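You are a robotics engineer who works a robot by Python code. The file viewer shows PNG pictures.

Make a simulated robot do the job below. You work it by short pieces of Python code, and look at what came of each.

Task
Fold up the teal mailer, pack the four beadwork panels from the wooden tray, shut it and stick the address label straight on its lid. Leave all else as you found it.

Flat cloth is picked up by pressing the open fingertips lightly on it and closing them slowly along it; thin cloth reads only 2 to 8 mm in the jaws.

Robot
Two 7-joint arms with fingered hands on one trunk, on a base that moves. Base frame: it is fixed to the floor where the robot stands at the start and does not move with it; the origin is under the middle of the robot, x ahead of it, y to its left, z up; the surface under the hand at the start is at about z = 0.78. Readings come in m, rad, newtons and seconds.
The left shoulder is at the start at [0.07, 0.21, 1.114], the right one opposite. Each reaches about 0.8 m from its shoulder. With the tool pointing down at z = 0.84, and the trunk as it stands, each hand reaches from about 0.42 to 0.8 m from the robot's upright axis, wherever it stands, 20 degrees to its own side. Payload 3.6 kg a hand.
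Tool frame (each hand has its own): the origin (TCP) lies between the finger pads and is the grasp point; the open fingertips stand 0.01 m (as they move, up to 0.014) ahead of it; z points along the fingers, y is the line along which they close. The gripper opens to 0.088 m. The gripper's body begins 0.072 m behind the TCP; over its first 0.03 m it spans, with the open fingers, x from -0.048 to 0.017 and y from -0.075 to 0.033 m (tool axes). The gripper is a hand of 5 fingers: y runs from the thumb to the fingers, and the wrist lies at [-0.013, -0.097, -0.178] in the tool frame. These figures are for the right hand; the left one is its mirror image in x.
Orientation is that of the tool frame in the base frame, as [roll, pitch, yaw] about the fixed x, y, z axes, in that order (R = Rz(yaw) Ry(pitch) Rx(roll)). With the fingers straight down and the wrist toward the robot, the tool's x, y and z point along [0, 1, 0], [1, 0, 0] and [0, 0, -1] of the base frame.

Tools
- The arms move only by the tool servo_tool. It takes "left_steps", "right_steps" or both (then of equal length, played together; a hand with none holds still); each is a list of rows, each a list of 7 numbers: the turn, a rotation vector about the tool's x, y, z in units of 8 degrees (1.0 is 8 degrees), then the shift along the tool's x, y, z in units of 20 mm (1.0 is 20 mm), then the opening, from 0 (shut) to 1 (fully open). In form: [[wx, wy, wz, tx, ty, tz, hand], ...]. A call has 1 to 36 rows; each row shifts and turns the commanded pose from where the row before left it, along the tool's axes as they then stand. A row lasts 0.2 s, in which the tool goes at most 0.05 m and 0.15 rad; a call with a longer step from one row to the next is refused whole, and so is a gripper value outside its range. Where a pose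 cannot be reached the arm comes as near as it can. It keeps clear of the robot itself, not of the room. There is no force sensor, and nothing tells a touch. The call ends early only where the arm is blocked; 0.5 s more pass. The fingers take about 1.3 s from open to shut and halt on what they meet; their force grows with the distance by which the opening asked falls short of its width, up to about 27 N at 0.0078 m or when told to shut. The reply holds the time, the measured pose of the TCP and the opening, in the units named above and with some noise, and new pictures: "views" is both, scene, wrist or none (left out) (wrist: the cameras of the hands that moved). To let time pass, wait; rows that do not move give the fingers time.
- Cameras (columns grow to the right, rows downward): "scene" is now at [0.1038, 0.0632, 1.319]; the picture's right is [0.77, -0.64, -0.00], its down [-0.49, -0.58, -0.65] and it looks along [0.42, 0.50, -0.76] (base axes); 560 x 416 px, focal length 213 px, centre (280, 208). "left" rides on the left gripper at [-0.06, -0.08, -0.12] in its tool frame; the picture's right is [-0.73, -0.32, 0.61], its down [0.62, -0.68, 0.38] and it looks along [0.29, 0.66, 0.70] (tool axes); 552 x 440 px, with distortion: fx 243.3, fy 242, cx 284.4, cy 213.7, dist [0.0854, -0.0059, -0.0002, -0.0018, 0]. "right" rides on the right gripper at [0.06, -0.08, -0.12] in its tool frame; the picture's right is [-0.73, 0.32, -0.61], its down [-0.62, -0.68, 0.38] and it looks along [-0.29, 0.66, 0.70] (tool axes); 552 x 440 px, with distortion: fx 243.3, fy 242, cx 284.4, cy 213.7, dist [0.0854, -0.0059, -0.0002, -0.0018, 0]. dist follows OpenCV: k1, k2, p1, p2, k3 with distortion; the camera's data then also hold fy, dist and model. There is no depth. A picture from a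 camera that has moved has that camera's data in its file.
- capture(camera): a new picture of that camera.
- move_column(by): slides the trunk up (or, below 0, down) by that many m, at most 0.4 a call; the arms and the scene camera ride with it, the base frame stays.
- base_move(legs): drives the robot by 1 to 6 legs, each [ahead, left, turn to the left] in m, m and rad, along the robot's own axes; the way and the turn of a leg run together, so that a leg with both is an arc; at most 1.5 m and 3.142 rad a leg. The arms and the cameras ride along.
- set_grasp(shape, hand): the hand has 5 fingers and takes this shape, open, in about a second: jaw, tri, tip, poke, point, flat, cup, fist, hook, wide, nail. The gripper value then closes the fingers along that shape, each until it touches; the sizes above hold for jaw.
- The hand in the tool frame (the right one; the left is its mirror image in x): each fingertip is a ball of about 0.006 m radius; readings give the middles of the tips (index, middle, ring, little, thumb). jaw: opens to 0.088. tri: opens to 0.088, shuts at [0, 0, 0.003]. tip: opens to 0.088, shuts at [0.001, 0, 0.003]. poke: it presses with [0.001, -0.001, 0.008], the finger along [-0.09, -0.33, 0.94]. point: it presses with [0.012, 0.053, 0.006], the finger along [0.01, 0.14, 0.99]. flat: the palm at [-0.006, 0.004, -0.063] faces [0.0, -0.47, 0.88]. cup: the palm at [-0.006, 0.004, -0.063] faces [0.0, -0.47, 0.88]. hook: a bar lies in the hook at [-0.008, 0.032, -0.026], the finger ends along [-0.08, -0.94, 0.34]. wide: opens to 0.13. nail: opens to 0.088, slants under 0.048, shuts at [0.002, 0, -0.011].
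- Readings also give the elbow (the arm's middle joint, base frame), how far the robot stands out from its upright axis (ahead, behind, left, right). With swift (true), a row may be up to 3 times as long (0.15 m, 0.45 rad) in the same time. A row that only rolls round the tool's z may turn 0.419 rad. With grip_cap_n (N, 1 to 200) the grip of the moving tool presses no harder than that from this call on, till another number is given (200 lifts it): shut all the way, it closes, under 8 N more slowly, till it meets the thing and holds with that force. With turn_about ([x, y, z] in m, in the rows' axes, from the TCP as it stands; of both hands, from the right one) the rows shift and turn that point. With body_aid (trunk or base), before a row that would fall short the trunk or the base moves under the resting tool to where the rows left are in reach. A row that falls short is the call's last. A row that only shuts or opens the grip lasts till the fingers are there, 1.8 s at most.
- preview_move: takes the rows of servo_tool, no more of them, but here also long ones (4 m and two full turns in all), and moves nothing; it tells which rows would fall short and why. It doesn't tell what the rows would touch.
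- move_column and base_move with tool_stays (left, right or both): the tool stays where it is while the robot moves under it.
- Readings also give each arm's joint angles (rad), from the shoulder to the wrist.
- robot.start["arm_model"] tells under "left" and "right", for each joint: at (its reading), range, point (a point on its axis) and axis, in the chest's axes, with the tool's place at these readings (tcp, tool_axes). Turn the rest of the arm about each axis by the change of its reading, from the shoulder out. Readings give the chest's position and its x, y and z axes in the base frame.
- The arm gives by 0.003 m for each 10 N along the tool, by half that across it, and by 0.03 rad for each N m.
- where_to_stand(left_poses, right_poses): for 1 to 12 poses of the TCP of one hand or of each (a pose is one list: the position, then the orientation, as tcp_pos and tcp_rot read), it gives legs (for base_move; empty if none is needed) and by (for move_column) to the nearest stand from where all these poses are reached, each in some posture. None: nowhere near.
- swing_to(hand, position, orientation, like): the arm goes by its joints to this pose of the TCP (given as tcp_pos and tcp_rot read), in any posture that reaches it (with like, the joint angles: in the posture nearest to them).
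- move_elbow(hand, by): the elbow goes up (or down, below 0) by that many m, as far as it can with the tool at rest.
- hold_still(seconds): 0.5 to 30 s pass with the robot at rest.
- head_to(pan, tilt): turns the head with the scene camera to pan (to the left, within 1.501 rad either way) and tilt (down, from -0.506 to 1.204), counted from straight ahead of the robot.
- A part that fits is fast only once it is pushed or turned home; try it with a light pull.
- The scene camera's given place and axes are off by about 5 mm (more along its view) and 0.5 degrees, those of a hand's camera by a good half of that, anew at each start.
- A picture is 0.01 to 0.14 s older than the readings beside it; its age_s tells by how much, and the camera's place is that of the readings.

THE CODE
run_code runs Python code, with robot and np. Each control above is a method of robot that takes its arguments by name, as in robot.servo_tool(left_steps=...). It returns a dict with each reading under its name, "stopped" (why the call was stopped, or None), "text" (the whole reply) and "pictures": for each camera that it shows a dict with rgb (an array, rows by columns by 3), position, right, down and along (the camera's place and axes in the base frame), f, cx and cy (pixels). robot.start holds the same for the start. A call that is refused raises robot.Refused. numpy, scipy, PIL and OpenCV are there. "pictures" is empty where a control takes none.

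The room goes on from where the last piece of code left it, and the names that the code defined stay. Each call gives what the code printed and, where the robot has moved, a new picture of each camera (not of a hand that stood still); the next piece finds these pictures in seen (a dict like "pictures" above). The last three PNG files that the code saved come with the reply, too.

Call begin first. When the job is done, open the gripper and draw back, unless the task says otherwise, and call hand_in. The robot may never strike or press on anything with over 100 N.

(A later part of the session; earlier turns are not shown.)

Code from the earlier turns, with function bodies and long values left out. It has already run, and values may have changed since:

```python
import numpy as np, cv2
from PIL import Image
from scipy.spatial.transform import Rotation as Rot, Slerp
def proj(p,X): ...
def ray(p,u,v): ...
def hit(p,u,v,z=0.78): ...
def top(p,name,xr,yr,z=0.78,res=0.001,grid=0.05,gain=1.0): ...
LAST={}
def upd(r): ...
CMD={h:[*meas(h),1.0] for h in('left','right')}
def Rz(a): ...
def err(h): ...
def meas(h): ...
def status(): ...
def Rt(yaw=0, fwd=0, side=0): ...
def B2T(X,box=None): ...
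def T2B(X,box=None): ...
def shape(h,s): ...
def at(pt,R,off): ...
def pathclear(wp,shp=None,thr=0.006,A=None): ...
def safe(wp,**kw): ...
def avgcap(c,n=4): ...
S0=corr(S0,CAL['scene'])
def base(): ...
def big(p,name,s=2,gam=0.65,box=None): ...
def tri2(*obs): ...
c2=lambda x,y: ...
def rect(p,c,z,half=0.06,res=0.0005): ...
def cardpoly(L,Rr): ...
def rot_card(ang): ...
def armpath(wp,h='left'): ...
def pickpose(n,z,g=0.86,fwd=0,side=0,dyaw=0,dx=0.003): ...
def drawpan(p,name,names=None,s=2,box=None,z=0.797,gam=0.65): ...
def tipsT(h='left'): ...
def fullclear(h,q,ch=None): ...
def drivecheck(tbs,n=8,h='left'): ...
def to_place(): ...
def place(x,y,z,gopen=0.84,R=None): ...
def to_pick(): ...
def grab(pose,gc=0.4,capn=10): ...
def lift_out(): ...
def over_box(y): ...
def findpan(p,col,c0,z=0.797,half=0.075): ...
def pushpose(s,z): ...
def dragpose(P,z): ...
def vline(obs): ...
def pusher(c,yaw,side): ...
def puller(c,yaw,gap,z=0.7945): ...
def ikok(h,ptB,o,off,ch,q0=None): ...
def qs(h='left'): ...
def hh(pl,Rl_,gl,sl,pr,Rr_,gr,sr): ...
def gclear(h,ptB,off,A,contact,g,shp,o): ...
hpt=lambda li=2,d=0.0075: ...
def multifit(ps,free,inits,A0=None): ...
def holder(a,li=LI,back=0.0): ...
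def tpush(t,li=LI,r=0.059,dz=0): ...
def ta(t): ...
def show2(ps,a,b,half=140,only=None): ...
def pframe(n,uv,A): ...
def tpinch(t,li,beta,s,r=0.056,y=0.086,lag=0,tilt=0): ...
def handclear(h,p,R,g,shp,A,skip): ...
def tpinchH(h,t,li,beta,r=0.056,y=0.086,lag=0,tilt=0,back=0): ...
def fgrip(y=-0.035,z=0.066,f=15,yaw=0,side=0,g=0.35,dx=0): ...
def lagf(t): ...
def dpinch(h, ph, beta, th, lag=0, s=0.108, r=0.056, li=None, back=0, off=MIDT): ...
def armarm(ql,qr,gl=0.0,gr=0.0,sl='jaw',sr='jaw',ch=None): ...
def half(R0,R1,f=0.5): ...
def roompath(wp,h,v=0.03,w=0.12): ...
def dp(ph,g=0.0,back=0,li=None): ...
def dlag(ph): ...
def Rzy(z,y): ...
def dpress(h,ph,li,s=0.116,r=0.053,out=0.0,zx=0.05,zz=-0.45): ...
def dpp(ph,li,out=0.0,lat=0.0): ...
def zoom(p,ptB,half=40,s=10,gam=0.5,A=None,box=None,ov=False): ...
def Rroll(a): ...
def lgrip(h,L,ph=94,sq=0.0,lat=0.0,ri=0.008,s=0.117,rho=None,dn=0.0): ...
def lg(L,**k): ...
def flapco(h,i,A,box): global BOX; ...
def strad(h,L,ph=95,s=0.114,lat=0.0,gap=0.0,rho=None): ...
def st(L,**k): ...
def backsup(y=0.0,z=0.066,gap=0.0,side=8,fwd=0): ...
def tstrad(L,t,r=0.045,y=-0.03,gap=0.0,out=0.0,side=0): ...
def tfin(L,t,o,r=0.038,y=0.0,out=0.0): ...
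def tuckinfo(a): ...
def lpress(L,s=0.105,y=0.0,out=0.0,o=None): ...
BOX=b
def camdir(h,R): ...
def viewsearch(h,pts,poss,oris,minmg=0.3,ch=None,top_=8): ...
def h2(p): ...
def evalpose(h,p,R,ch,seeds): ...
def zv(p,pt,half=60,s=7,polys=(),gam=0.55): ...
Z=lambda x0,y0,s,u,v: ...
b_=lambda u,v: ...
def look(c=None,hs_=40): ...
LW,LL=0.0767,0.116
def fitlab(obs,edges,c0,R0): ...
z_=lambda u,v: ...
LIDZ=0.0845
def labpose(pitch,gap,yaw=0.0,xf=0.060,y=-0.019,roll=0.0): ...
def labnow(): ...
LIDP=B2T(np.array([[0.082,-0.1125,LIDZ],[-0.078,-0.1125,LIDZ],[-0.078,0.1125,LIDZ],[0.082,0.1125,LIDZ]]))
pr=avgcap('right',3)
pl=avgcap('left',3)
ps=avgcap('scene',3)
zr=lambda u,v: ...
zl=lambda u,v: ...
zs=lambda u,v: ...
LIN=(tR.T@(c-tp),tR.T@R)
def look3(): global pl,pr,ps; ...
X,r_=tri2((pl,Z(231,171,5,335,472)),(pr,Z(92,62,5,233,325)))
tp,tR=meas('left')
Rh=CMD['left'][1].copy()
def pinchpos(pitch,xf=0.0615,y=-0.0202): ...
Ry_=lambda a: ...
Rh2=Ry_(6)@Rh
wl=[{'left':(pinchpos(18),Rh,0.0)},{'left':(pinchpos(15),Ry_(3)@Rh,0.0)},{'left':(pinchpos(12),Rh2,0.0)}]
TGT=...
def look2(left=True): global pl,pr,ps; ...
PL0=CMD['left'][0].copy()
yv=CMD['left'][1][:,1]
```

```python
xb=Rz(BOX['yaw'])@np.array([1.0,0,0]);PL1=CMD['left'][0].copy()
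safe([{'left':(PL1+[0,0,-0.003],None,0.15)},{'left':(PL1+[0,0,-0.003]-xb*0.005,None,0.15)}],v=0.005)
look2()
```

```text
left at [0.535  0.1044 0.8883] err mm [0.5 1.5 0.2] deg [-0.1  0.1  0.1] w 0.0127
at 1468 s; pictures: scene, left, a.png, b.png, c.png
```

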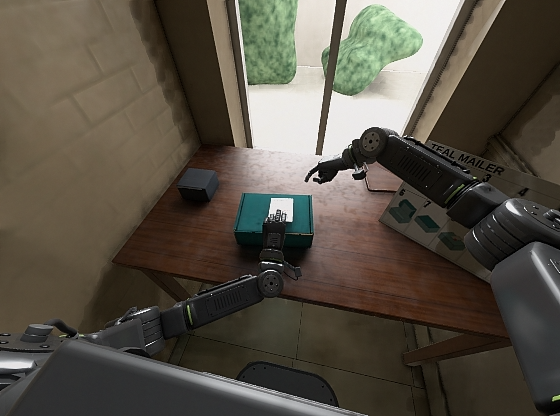

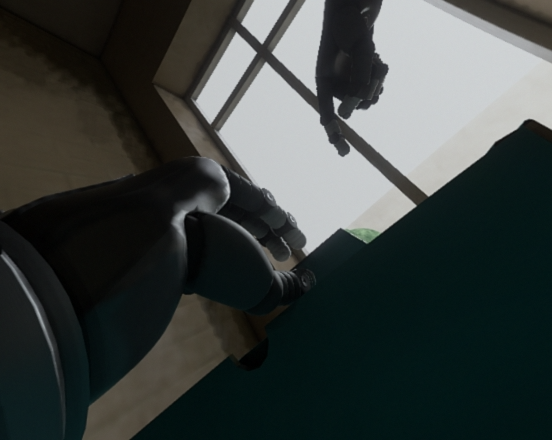

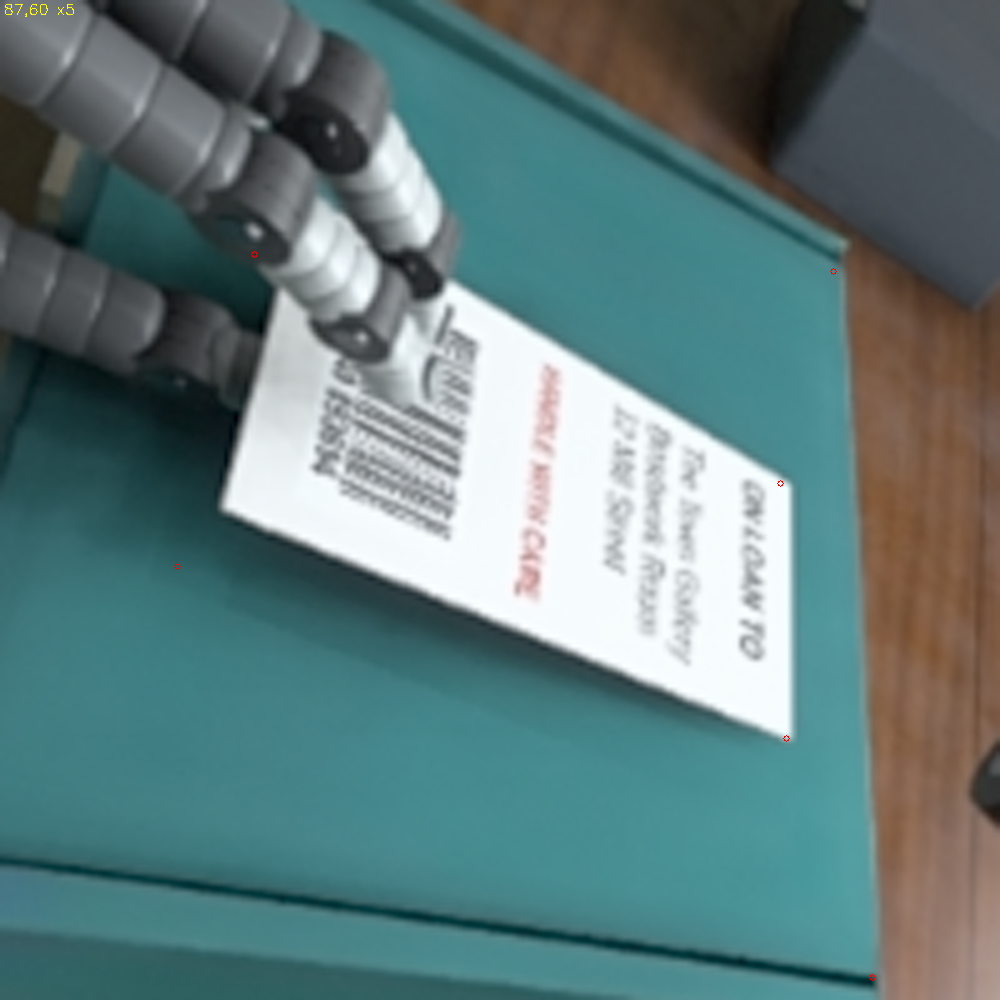

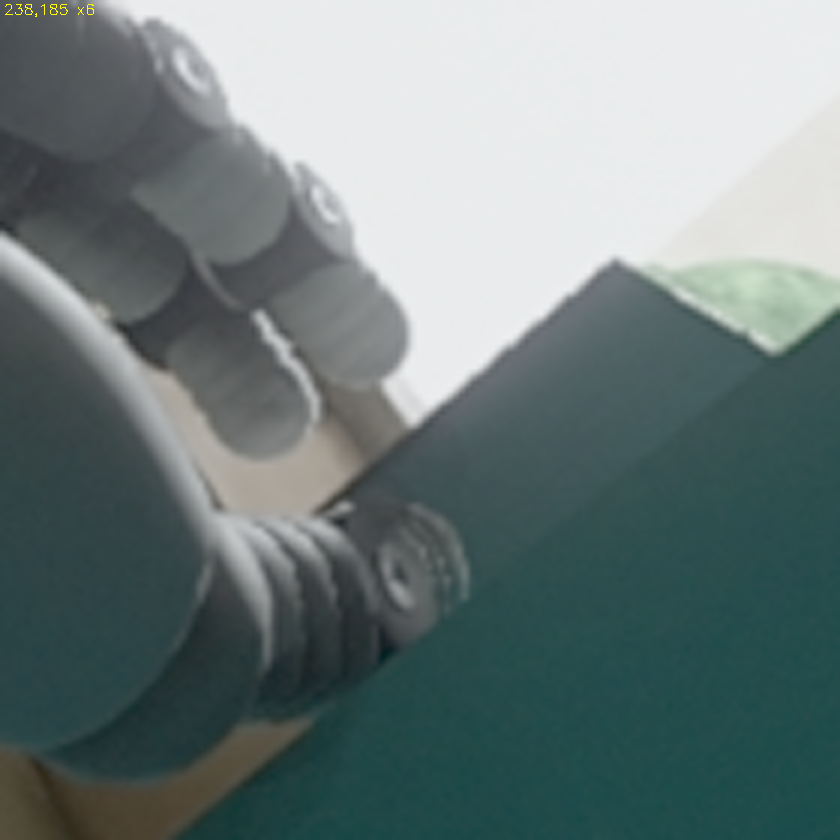

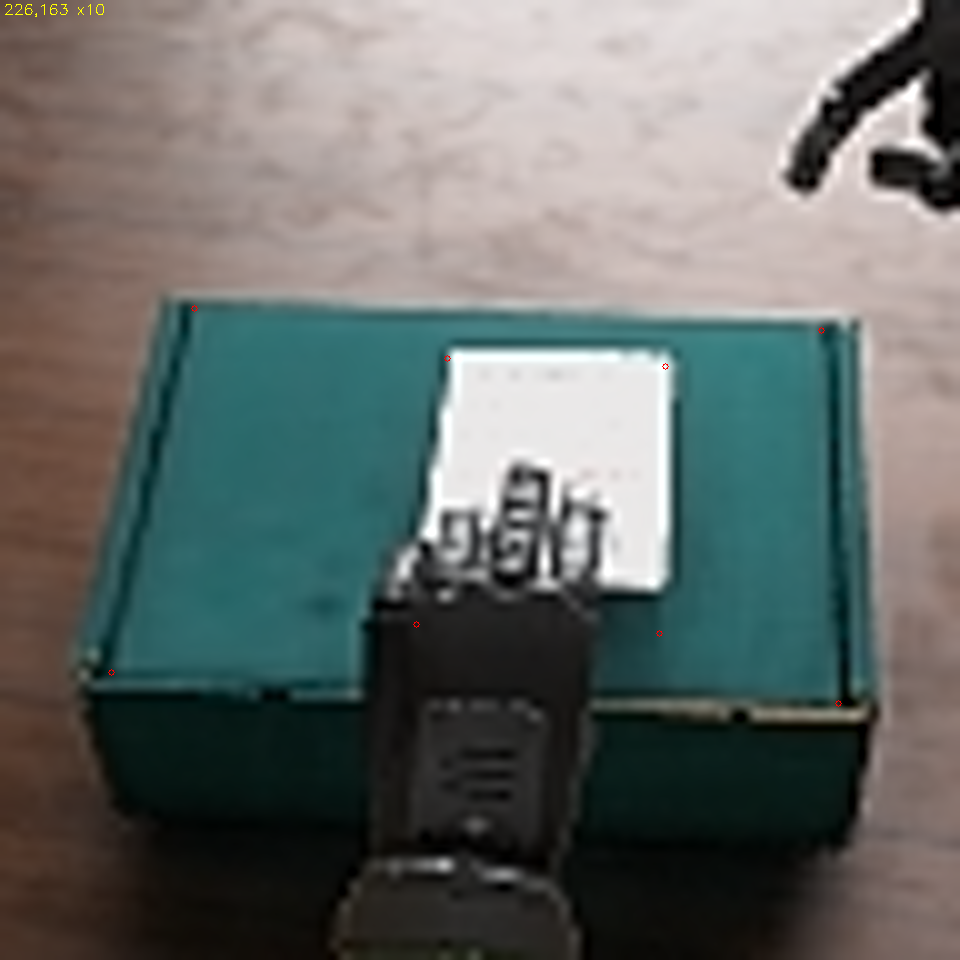

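```python
wl=[{'left':(PL1+[0,0,-0.0025]-xb*0.03,None,0.15)}];roompath(wl,'left')
safe(wl,v=0.003)
look2(False)
```

```text
left wall 0.268 dispenser 0.305 table 0.041
left at [0.5094 0.1019 0.8895] err mm [-0.4  2.6  0.9] deg [-0.1  0.1  0.1] w 0.0127
at 1470 s; pictures: scene, left, a.png, c.png
```

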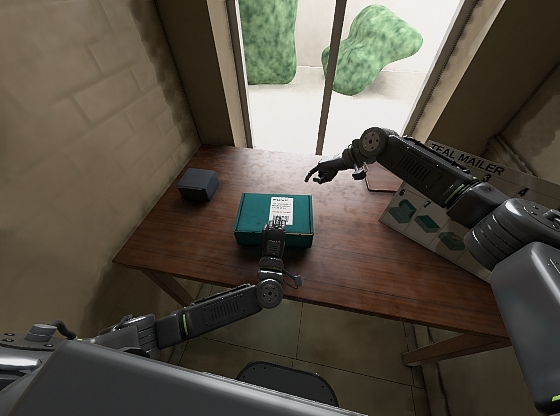

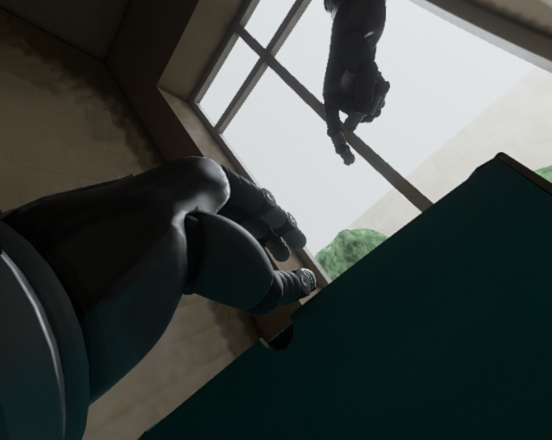

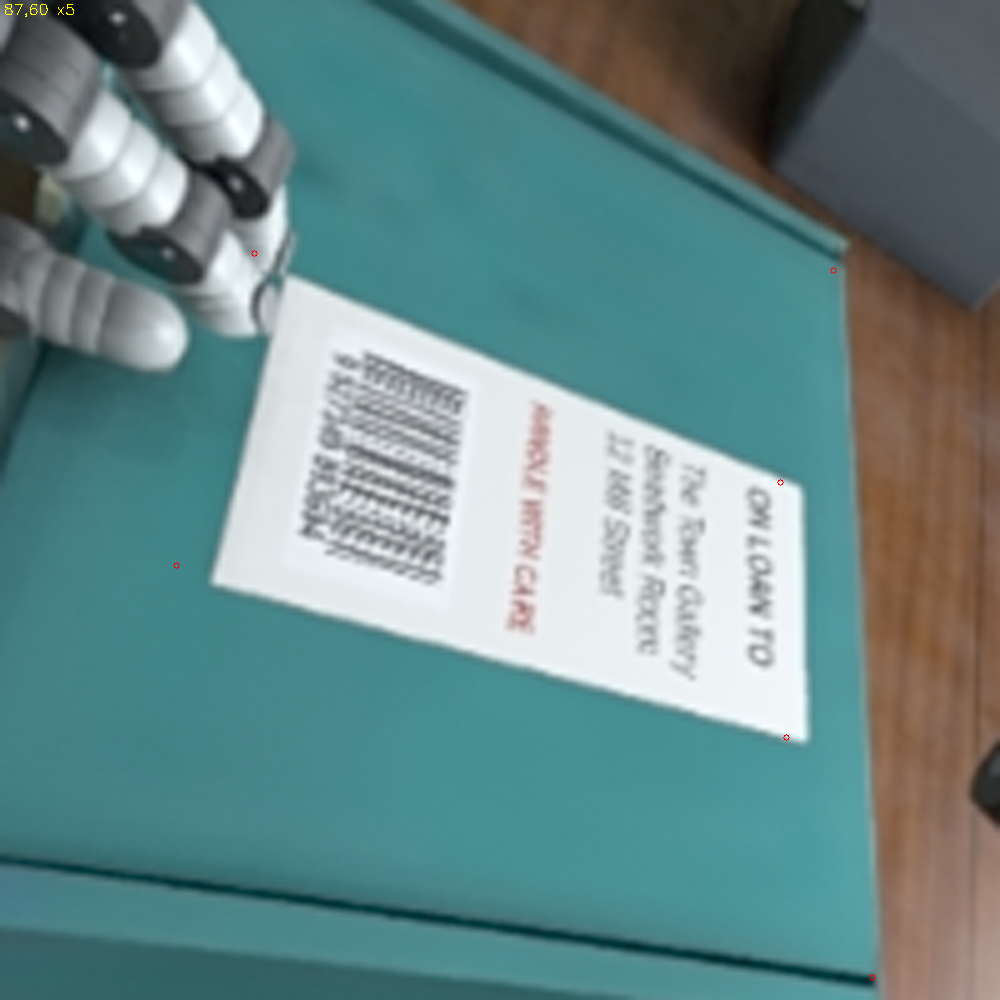

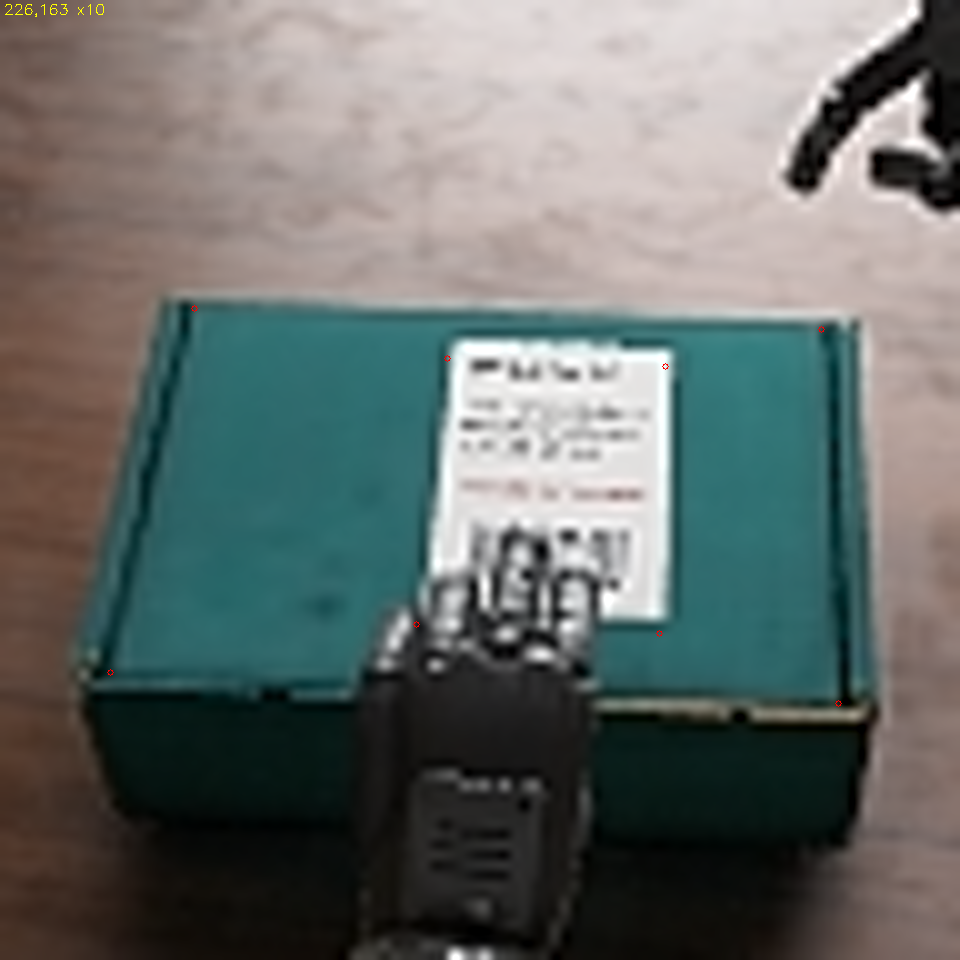

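```python
zr=lambda u,v:np.array(Z(87,60,5,u,v))
C=np.array([T2B(hit(pr,*zr(*uv),z=0.78+LIDZ+0.0005)) for uv in[(802,484),(809,745),(210,583),(288,276)]])
print(np.round(C,4),'centre',np.round(C.mean(0),4))
for a,b_ in[(2,1),(3,0)]: d=C[b_]-C[a];print('long edge',np.degrees(np.arctan2(d[1],d[0])),np.linalg.norm(d))
for a,b_ in[(1,0),(2,3)]: d=C[b_]-C[a];print('short edge',np.degrees(np.arctan2(-d[0],d[1])),np.linalg.norm(d))
G=np.array([T2B(hit(pr,*zr(*uv),z=0.78+LIDZ)) for uv in[(0,860),(872,981),(843,262)]]);print(np.round(G,4))
d=G[1]-G[0];print('lid right edge',np.degrees(np.arctan2(d[1],d[0])));d=G[2]-G[1];print('lid far edge',np.degrees(np.arctan2(-d[0],d[1])))
wl=[{'left':(CMD['left'][0]-xb*0.02+[0,0,0.015],None,0.15)},{'left':((0.48,0.17,0.96),Rt(0,60,0),0.15)},{'left':((0.50,0.28,0.98),Rt(-10,45,0),0.15)}]
roompath(wl,'left');pathclear(wl,shp='jaw',thr=0.02);safe(wl,v=0.02,grip_cap_n=200)
```

```text
[[ 0.0677  0.0215  0.085 ]
 [ 0.0672 -0.058   0.085 ]
 [-0.0496 -0.0593  0.085 ]
 [-0.0487  0.0169  0.085 ]] centre [ 0.0092 -0.0197  0.085 ]
long edge 0.6223747514736522 0.11685548552810297
long edge 2.269981026326268 0.11643620023974167
short edge -0.3254449840651291 0.07956183016743285
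short edge -0.7183778970241967 0.07622401683362415
[[-0.0644 -0.1141  0.0845]
 [ 0.0819 -0.1134  0.0845]
 [ 0.0857  0.1189  0.0845]]
lid right edge 0.2749784320238119
lid far edge -0.9180642255833426
left wall 0.078 dispenser 0.198 table 0.061
left 17 {'thumb-front': (10, 0), 'thumb-lid': (12, 0), 'thumb-tuck': (12, 0)}
left at [0.4996 0.2833 0.9808] err mm [-0.4  3.3  0.8] deg [-0.1 -0.1  0.4] w 0.0127
at 1474 s; pictures: scene, left
```

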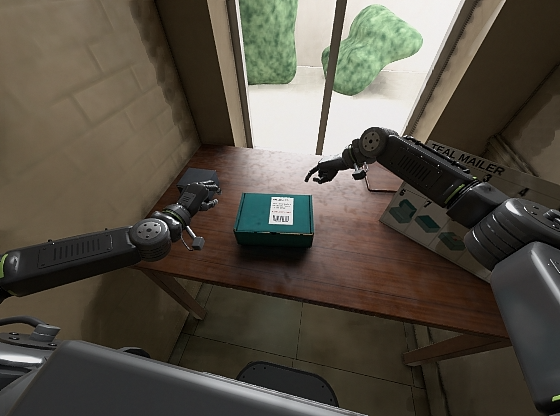

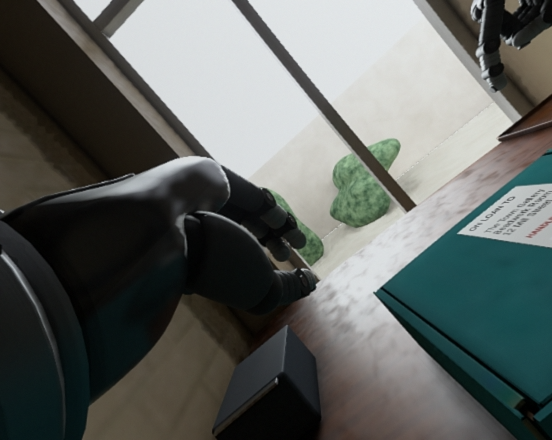

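```python
shape('right','poke');print(LAST['right_fingertips'])
PKR=np.array(LAST['right_fingertips'][0]);PKR=np.array([0.0016,0.0,0.003])
RPK=Rt(55,15,0)
LC0=np.array([0.009,-0.0197])
def tipat(x,y,h): return at(B2T(np.array([x,y,LIDZ+0.0005+0.006+h])),RPK,PKR)
def merr(h,n=5):
    E=[]
    for i in range(n): upd(robot.capture(camera='scene'));E.append(meas(h)[0]-CMD[h][0])
    return np.mean(E,0)*1000
wr=[{'right':(tipat(*LC0,0.06),RPK,1.0)},{'right':(tipat(*LC0,0.008),RPK,1.0)}];armpath(wr,'right');safe(wr,v=0.02)
print('free',np.round(merr('right'),1))
for h_ in(0.002,0.0,-0.002,-0.004):
    safe([{'right':(tipat(*LC0,h_),RPK,1.0)}],v=0.002,quiet=True);e=merr('right');print(h_,np.round(e,1),LAST['right_fingertips'][0])
    if e[2]>2.5: break
pl=avgcap('left',2);big(pl,'a.png',2,0.6)
```

```text
[[-0.0001, 0.011, 0.005], [-0.0077, -0.003, -0.0349], [-0.0215, -0.0061, -0.0414], [-0.0328, -0.0069, -0.0457], [0.0278, 0.0339, -0.0255]]
card 0.256 box 0.061 margin 0.53 ikerr 0.0000
right at [0.5839 0.1122 0.8797] err mm [-2.4  0.3 -2.2] deg [-0.1  0.  -0. ] w 0.0
free [-2.4  0.3 -2.2]
0.002 [-2.9 -0.1 -0.3] [0.0036, -0.0097, -0.0024]
0.0 [-1.   0.2  0.1] [0.0036, -0.0097, -0.0024]
-0.002 [-0.8  0.2 -0.5] [0.0036, -0.0097, -0.0024]
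-0.004 [-0.7  0.6  1.1] [0.0036, -0.0097, -0.0024]
at 1482 s; pictures: scene, right, a.png
```

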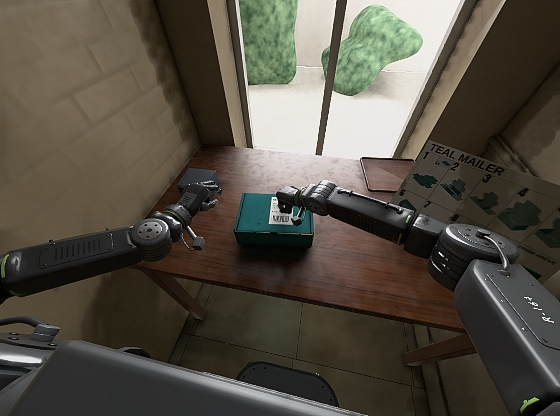

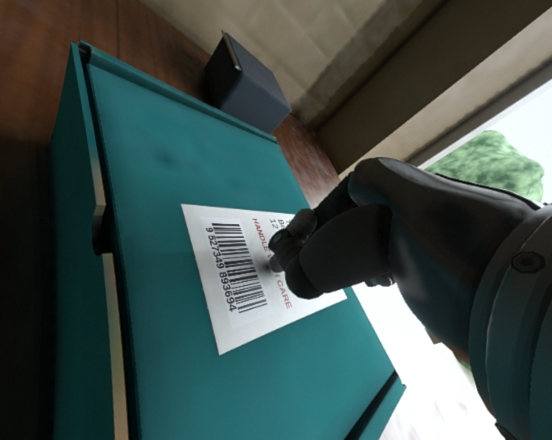

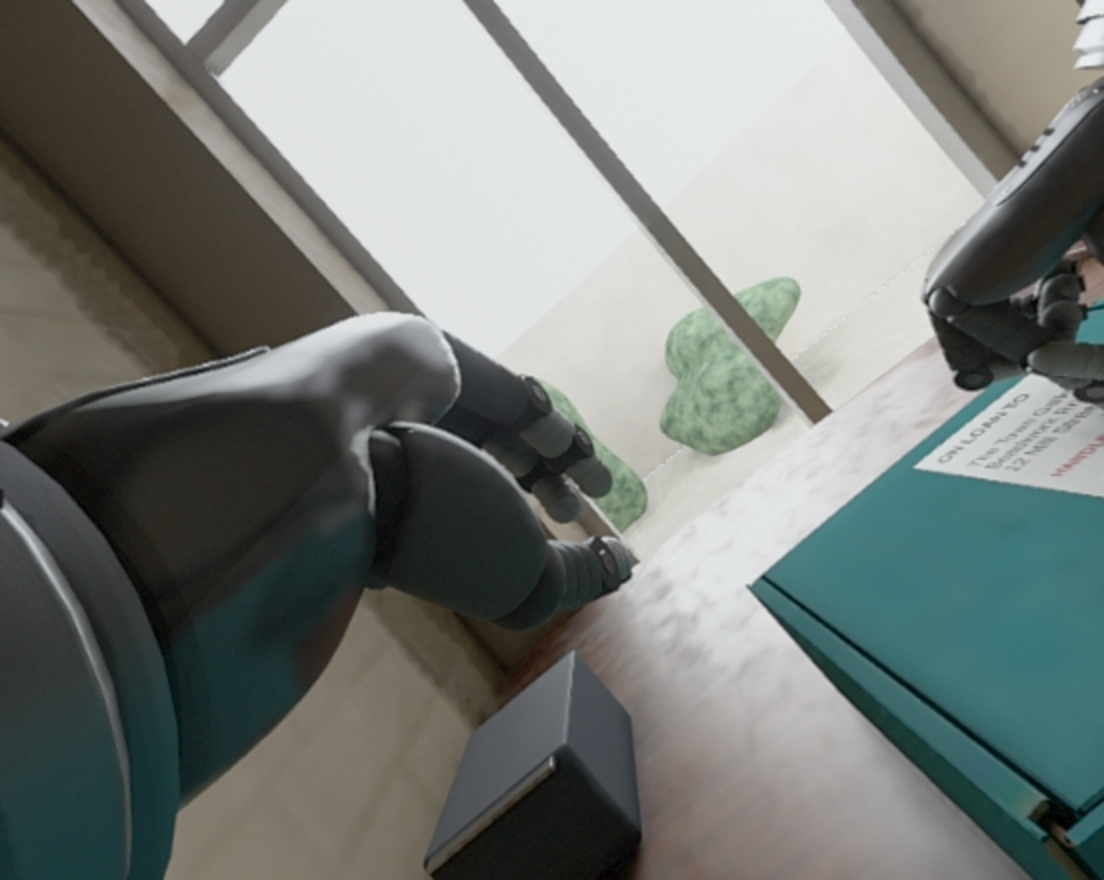

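```python
print(LAST['right_fingertips'])
safe([{'right':(tipat(*LC0,0.05),RPK,1.0)}],v=0.015)
print(LAST['right_fingertips'])
shape('right','jaw');upd(robot.hold_still(seconds=0.5));print(LAST['right_fingertips'])
shape('right','poke');upd(robot.hold_still(seconds=1.0));print(LAST['right_fingertips'])
safe([{'right':(None,None,1.0),'n':2}]);print(LAST['right_fingertips'])
```

```text
[[0.0036, -0.0097, -0.0024], [-0.008, -0.0035, -0.0397], [-0.0211, -0.0058, -0.0471], [-0.0309, -0.0078, -0.0505], [0.0136, 0.0038, -0.0318]]
right at [0.5836 0.1112 0.9228] err mm [-2.7 -0.6 -1.1] deg [-0.2 -0.1 -0. ] w 0.0
[[0.0036, -0.0097, -0.0024], [-0.008, -0.0035, -0.0397], [-0.0211, -0.0058, -0.0471], [-0.0309, -0.0078, -0.0505], [0.0136, 0.0038, -0.0318]]
[[0.0047, 0.0487, 0.0023], [-0.0087, 0.0497, 0.0032], [-0.0227, 0.0499, -0.0003], [-0.0362, 0.0457, -0.0158], [0.0011, -0.0498, 0.0002]]
[[0.0015, -0.0001, 0.0027], [-0.008, -0.0035, -0.0386], [-0.0216, -0.0053, -0.0467], [-0.0306, -0.0067, -0.0528], [0.0057, -0.0028, -0.0327]]
right at [0.5835 0.1115 0.9227] err mm [-2.8 -0.4 -1.2] deg [-0.1  0.  -0. ] w 0.0
[[0.0015, -0.0001, 0.0027], [-0.008, -0.0035, -0.0386], [-0.0216, -0.0053, -0.0467], [-0.0306, -0.0067, -0.0528], [0.0057, -0.0028, -0.0327]]
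at 1488 s; pictures: scene, right
```

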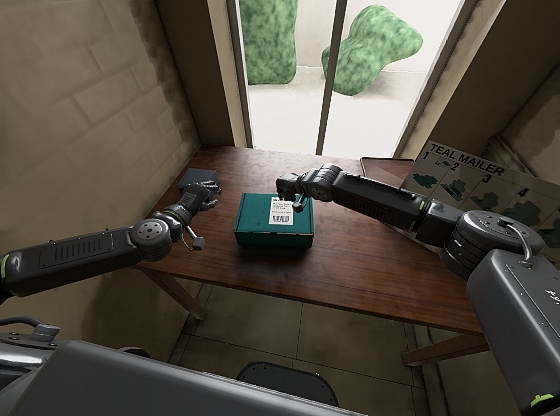

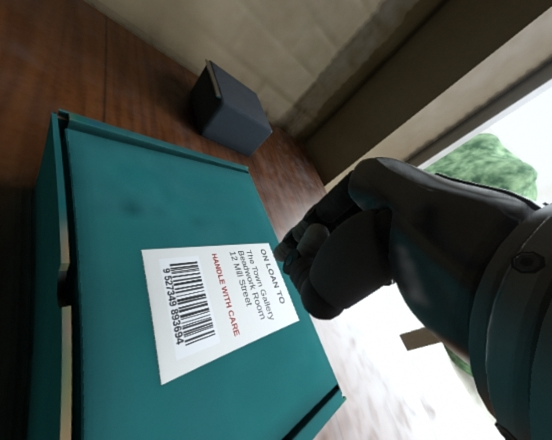

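```python
safe([{'right':(tipat(*LC0,0.008),RPK,1.0)}],v=0.02,quiet=True)
safe([{'right':(tipat(*LC0,0.004),RPK,1.0)}],v=0.002,quiet=True);print('free',np.round(merr('right'),1))
for h_ in(0.0,-0.002,-0.0035,-0.005,-0.006):
    safe([{'right':(tipat(*LC0,h_),RPK,1.0)}],v=0.002,quiet=True);e=merr('right',4);print(h_,np.round(e,1),np.round(np.degrees(err('right')[1]),2),LAST['right_fingertips'][0])
    if e[2]>2.2: break
upd(robot.hold_still(seconds=1.0))
pr=avgcap('right',2);big(pr,'a.png',2,0.7)
safe([{'right':(tipat(*LC0,0.008),RPK,1.0)}],v=0.005)
```

```text
free [-2.3  1.4 -0.1]
0.0 [-1.9  0.   0. ] [-0.14  0.03 -0.01] [0.0015, -0.0001, 0.0027]
-0.002 [-2.4  0.2  1.2] [-0.2  -0.07 -0.01] [0.0015, -0.0001, 0.0027]
-0.0035 [-2.3  0.2  2.4] [-0.04 -0.04 -0.01] [0.0014, 0.0003, 0.002]
right at [0.5836 0.1118 0.883 ] err mm [-2.7 -0.1  1.1] deg [-0.1  0.  -0. ] w 0.0
at 1493 s; pictures: scene, right, a.png
```

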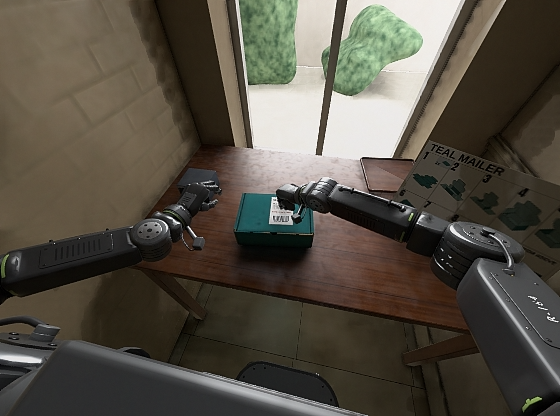

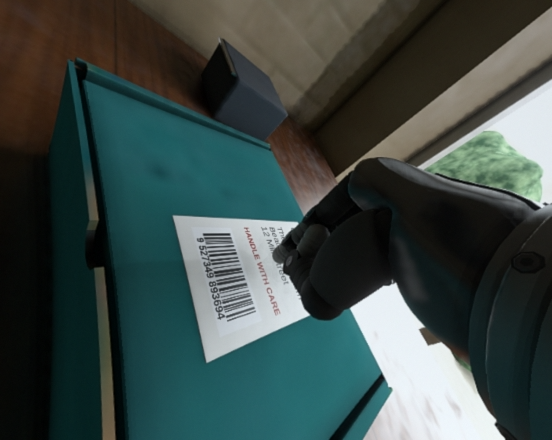

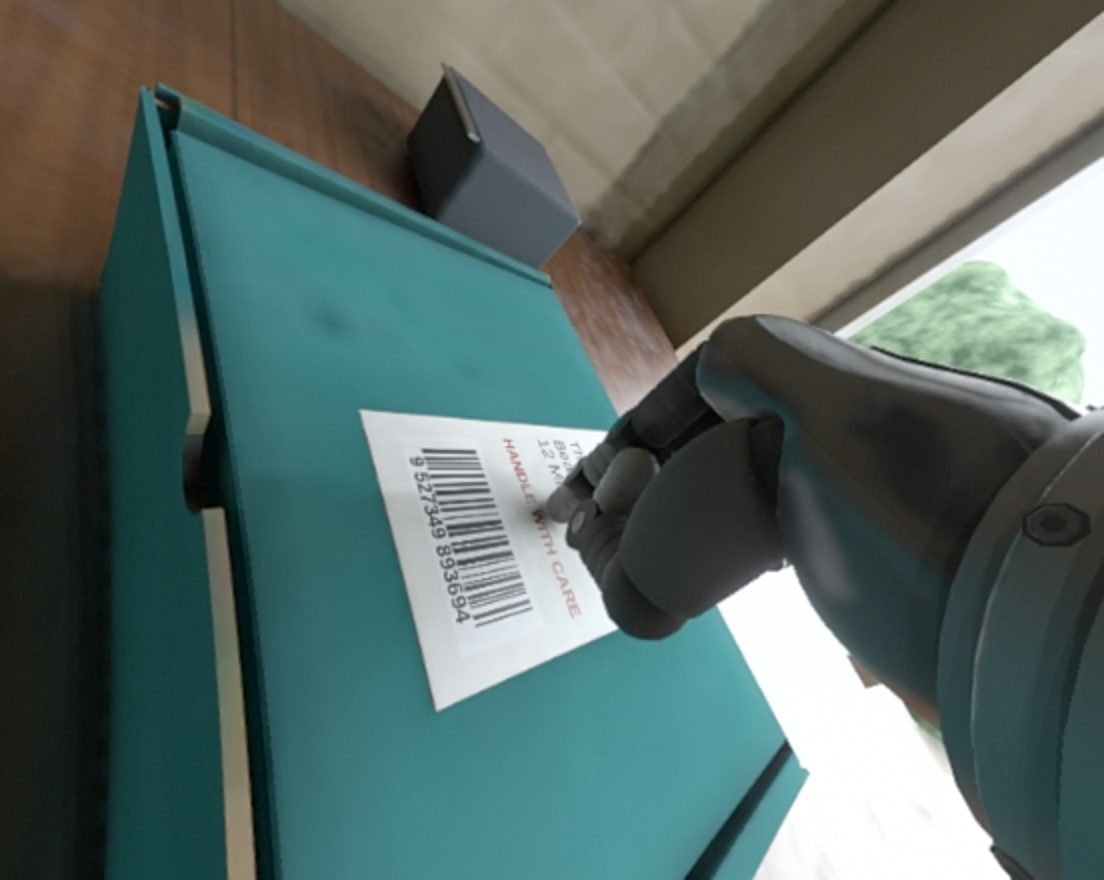

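```python
ptsL=[(0.016,0),(0.046,0),(0.046,0.028),(0.016,0.028),(-0.016,0.028),(-0.046,0.028),(-0.046,0),(-0.016,0),(-0.016,-0.028),(-0.046,-0.028),(0.016,-0.028),(0.046,-0.028)]
for dx,dy in ptsL:
    x,y=LC0+[dx+0.002,dy];h_=-0.0036+dx*0.02
    safe([{'right':(tipat(x,y,0.008),RPK,1.0),'v':0.015},{'right':(None,None,1.0),'n':1},{'right':(tipat(x,y,0.001),RPK,1.0),'v':0.004},{'right':(tipat(x,y,h_),RPK,1.0),'v':0.0017},{'right':(None,None,1.0),'n':2}],quiet=True)
    e=merr('right',2);print((dx,dy),np.round(e,1),np.round(T2B(meas('right')[0]),4))
    safe([{'right':(tipat(x,y,0.008),RPK,1.0)}],v=0.006,quiet=True)
safe([{'right':(tipat(0.05,-0.03,0.06),RPK,1.0)}],v=0.02)
pr=avgcap('right',3);big(pr,'a.png',2,0.7)
```

```text
(0.016, 0) [-2.5  1.2  1.8] [ 0.0254 -0.0198  0.0924]
(0.046, 0) [-3.3 -0.9  1.7] [ 0.0542 -0.0218  0.0929]
(0.046, 0.028) [-2.8  0.3  2.7] [0.0549 0.0073 0.0939]
(0.016, 0.028) [-2.7  0.3  3.4] [0.025  0.0073 0.094 ]
(-0.016, 0.028) [-1.8  0.6  0.8] [-0.0061  0.0075  0.0908]
(-0.046, 0.028) [-1.6  1.9  1.2] [-0.0357  0.0087  0.0906]
(-0.046, 0) [-2.9  1.1  1.5] [-0.0371 -0.0199  0.0909]
(-0.016, 0) [-2.7  0.7  1.7] [-0.0069 -0.0203  0.0917]
(-0.016, -0.028) [-2.3  1.2  2.7] [-0.0064 -0.0478  0.0927]
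(-0.046, -0.028) [-3.4  0.5  1.4] [-0.0377 -0.0484  0.0908]
(0.016, -0.028) [-2.7  0.9  2.5] [ 0.0251 -0.0481  0.0931]
(0.046, -0.028) [-1.8 -0.2  2.9] [ 0.0558 -0.0493  0.0941]
right at [0.6262 0.1087 0.9326] err mm [-2.1  1.1 -1.3] deg [-0.2 -0.1 -0.1] w 0.0
at 1533 s; pictures: scene, right, a.png
```

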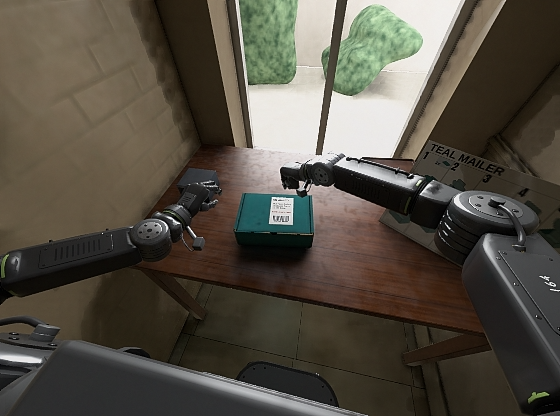

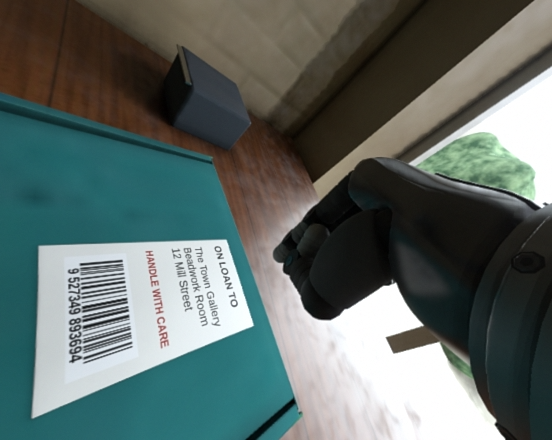

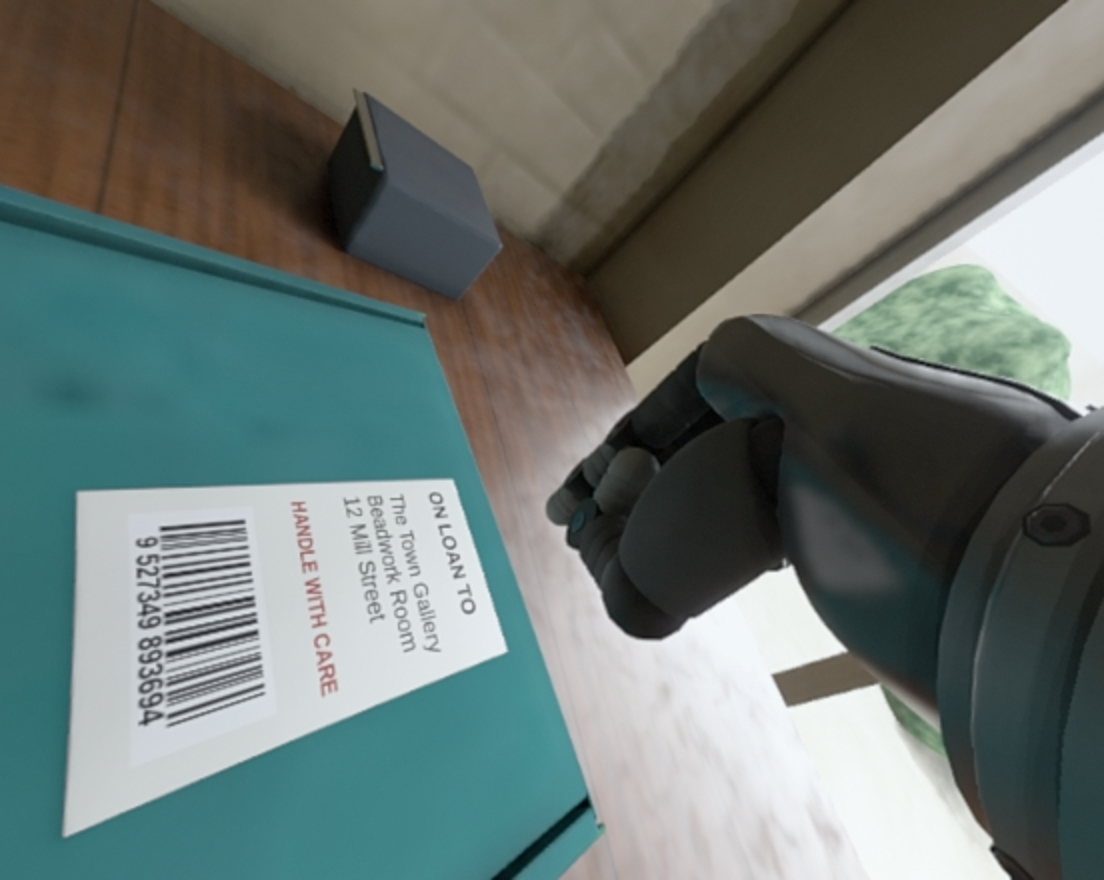

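```python
def labmeas(p):
    im=top_B(p);g=im.astype(float)
    m=((g[...,0]>0.6*g[...,1])&(g[...,0]>70)).astype(np.uint8)
    m[:15]=0
    n,lab,st,cen=cv2.connectedComponentsWithStats(cv2.morphologyEx(m,cv2.MORPH_CLOSE,np.ones((9,9))))
    k=lab[int((0.1-0.009)/0.0004),int((0.14+0.02)/0.0004)]
    cs,_=cv2.findContours((lab==k).astype(np.uint8),cv2.RETR_EXTERNAL,cv2.CHAIN_APPROX_NONE);(cx,cy),(w,h),a=cv2.minAreaRect(cs[0])
    a=(a+45)%90-45
    print('label centre',round(0.1-cy*0.0004,4),round(0.14-cx*0.0004,4),'size',round(w*0.0004,4),round(h*0.0004,4),'yaw',round(-a,2));return im
def top_B(p,z=LIDZ):
    xs=np.arange(0.1,-0.1,-0.0004);ys=np.arange(0.14,-0.14,-0.0004);X,Y=np.meshgrid(xs,ys,indexing='ij')
    uv=proj(p,B2T(np.stack([X,Y,np.full_like(X,z)],-1))).astype(np.float32)
    return cv2.remap(np.clip(np.asarray(p['rgb']),0,255).astype(np.uint8),uv[...,0],uv[...,1],cv2.INTER_CUBIC)
VP=(np.array([0.63,0.075,0.97]),Rt(55,0,-10))
wr=[{'right':(*VP,1.0)}];armpath(wr,'right');safe(wr,v=0.02)
pr0=avgcap('right',3);i0=labmeas(pr0)
x,y=LC0+[0.002,0]
safe([{'right':(tipat(x,y,0.03),RPK,1.0),'v':0.02},{'right':(tipat(x,y,0.006),RPK,1.0),'v':0.008},{'right':(tipat(x,y,-0.0018),RPK,1.0),'v':0.002},{'right':(None,None,1.0),'n':2}],quiet=True);print(np.round(merr('right',3),1))
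safe([{'right':(tipat(x-0.006,y,-0.0019),RPK,1.0),'v':0.001}],quiet=True);print(np.round(merr('right',3),1))
safe([{'right':(tipat(x-0.006,y,0.02),RPK,1.0),'v':0.006},{'right':(*VP,1.0),'v':0.02}])
pr1=avgcap('right',3);i1=labmeas(pr1)
Image.fromarray(np.vstack([i0,i1])).save('a.png')
```

```text
card 0.317 box 0.128 margin 0.56 ikerr 0.0000
right at [0.6278 0.0752 0.9698] err mm [-2.2  0.2 -0.2] deg [ 0.  -0.1 -0.1] w 0.0
label centre 0.0092 -0.0208 size 0.0784 0.1166 yaw -0.37
[-1.9  1.  -1.1]
[-1.6  1.   0.6]
right at [0.6265 0.0771 0.9684] err mm [-3.5  2.1 -1.6] deg [-0.4  0.1  0.1] w 0.0
label centre 0.0098 -0.0192 size 0.118 0.0792 yaw -0.0
at 1542 s; pictures: scene, right, a.png
```

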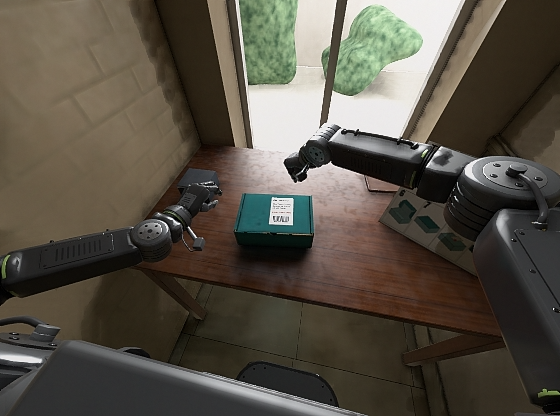

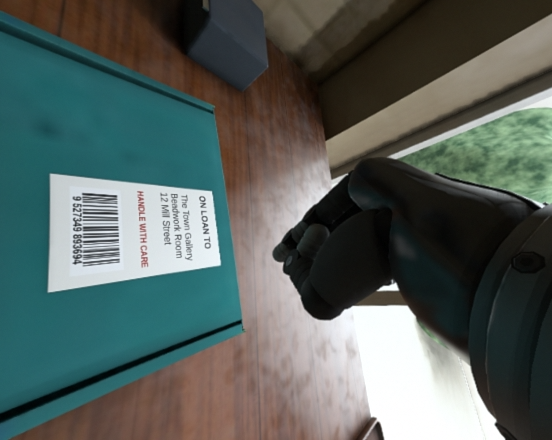

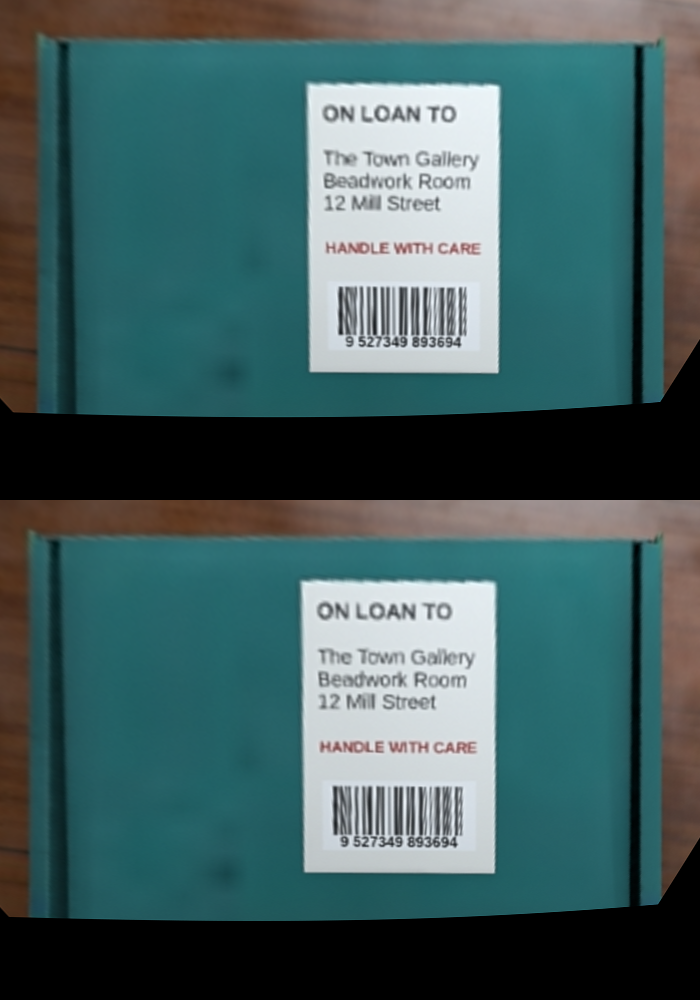

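```python
x,y=LC0+[0.004,0]
safe([{'right':(tipat(x,y,0.03),RPK,1.0),'v':0.02},{'right':(tipat(x,y,0.006),RPK,1.0),'v':0.008},{'right':(None,None,1.0),'n':2},{'right':(tipat(x,y,-0.0032),RPK,1.0),'v':0.0015},{'right':(None,None,1.0),'n':2}],quiet=True);print(np.round(merr('right',4),1),np.round(T2B(meas('right')[0]),4))
pa=avgcap('right',2)
safe([{'right':(tipat(x-0.009,y,-0.0034),RPK,1.0),'v':0.001}],quiet=True);print(np.round(merr('right',4),1),np.round(T2B(meas('right')[0]),4))
pb=avgcap('right',2)
Image.fromarray(np.hstack([np.clip(pa['rgb'],0,255),np.clip(pb['rgb'],0,255)]).astype(np.uint8)).save('b.png')
safe([{'right':(tipat(x-0.009,y,0.02),RPK,1.0),'v':0.006},{'right':(*VP,1.0),'v':0.02}])
pr1=avgcap('right',3);i2=labmeas(pr1)
Image.fromarray(np.vstack([i1,i2])).save('a.png')
```

```text
[-3.4  0.9  0.9] [ 0.0104 -0.02    0.0916]
[-1.7  0.   2.5] [ 0.003  -0.0211  0.093 ]
right at [0.6275 0.0761 0.9685] err mm [-2.5  1.1 -1.5] deg [0.  0.1 0.3] w 0.0
label centre 0.0098 -0.02 size 0.0784 0.1172 yaw -0.0
at 1551 s; pictures: scene, b.png, a.png
```

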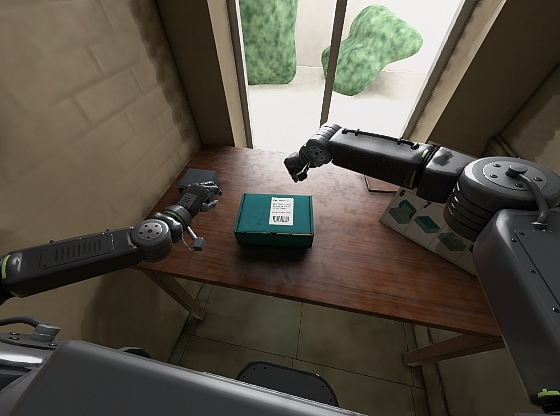

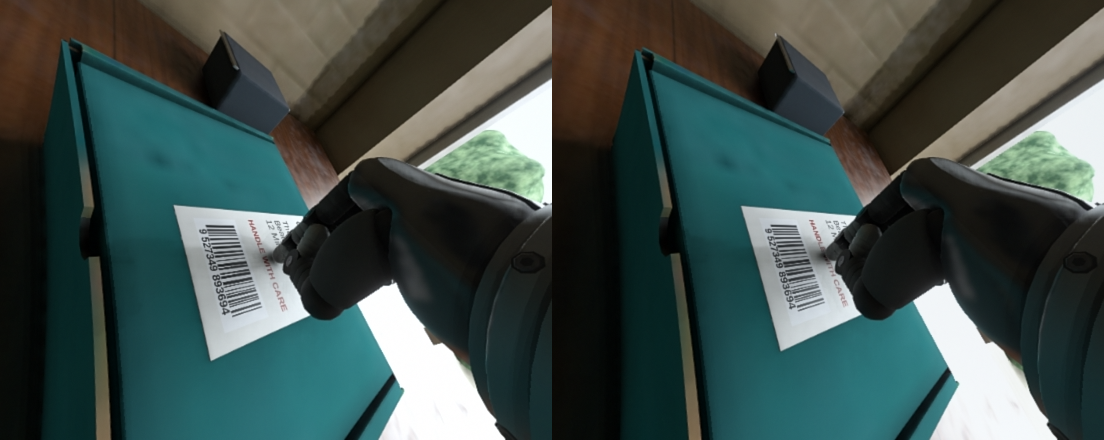

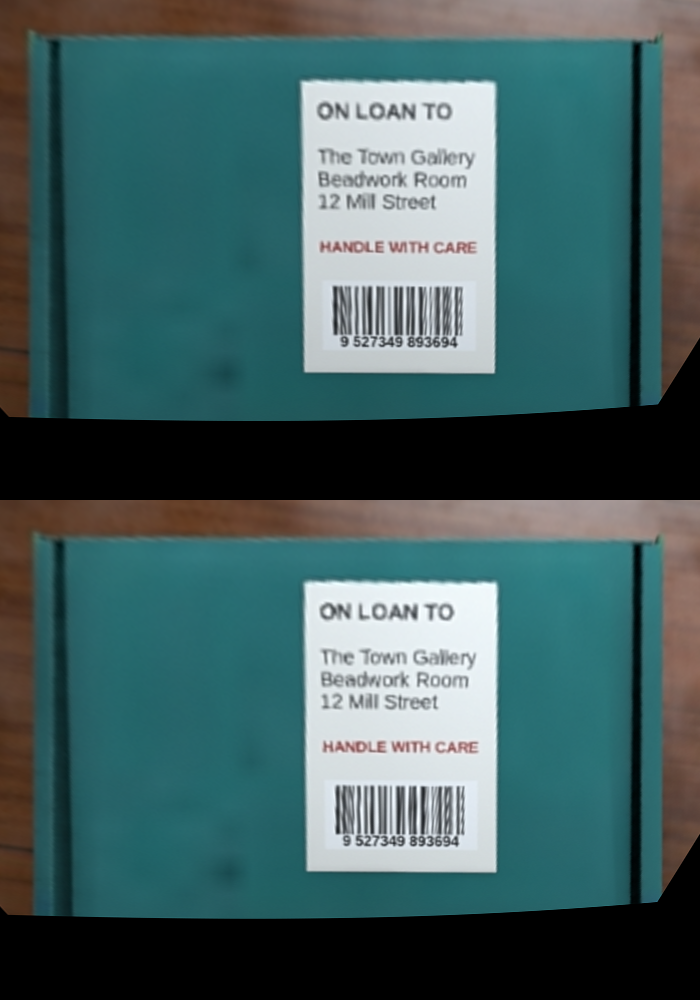

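```python
wr=[{'right':((0.58,-0.03,0.98),Rt(45,15,0),1.0)},{'right':((0.47,-0.15,0.95),Rt(15,40,0),1.0)}]
armpath(wr,'right');safe(wr,v=0.03);status()
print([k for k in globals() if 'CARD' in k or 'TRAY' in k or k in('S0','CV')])
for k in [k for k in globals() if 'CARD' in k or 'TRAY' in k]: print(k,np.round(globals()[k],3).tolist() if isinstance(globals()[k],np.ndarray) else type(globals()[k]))
r=upd(robot.head_to(pan=-0.15,tilt=0.7))
s=avgcap('scene',3)
a=top(S0,None,(0.35,1.15),(-0.72,0.0),0.78,0.0012,0.05,1.6);b_=top(s,None,(0.35,1.15),(-0.72,0.0),0.78,0.0012,0.05,1.6)
Image.fromarray(np.hstack([a,b_])).save('a.png');big(S0,'b.png',2,0.7);print(S0['position'])
```

```text
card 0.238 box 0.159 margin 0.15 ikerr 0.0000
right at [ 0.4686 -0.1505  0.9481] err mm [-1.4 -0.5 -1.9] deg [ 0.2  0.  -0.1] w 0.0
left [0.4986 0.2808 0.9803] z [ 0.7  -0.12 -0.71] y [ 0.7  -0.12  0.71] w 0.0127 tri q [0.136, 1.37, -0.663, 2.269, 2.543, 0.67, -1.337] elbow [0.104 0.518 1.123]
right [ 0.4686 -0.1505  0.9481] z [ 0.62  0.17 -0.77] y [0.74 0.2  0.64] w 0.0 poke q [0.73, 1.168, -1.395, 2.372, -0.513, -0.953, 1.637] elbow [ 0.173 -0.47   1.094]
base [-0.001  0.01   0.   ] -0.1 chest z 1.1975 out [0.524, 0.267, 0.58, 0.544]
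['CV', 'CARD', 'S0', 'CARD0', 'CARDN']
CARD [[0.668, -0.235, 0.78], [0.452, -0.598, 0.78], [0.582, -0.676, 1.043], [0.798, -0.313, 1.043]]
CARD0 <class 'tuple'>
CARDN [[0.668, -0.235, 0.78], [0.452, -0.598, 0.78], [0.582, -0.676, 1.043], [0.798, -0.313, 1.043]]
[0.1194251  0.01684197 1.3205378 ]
at 1555 s; pictures: scene, right, a.png, b.png
```

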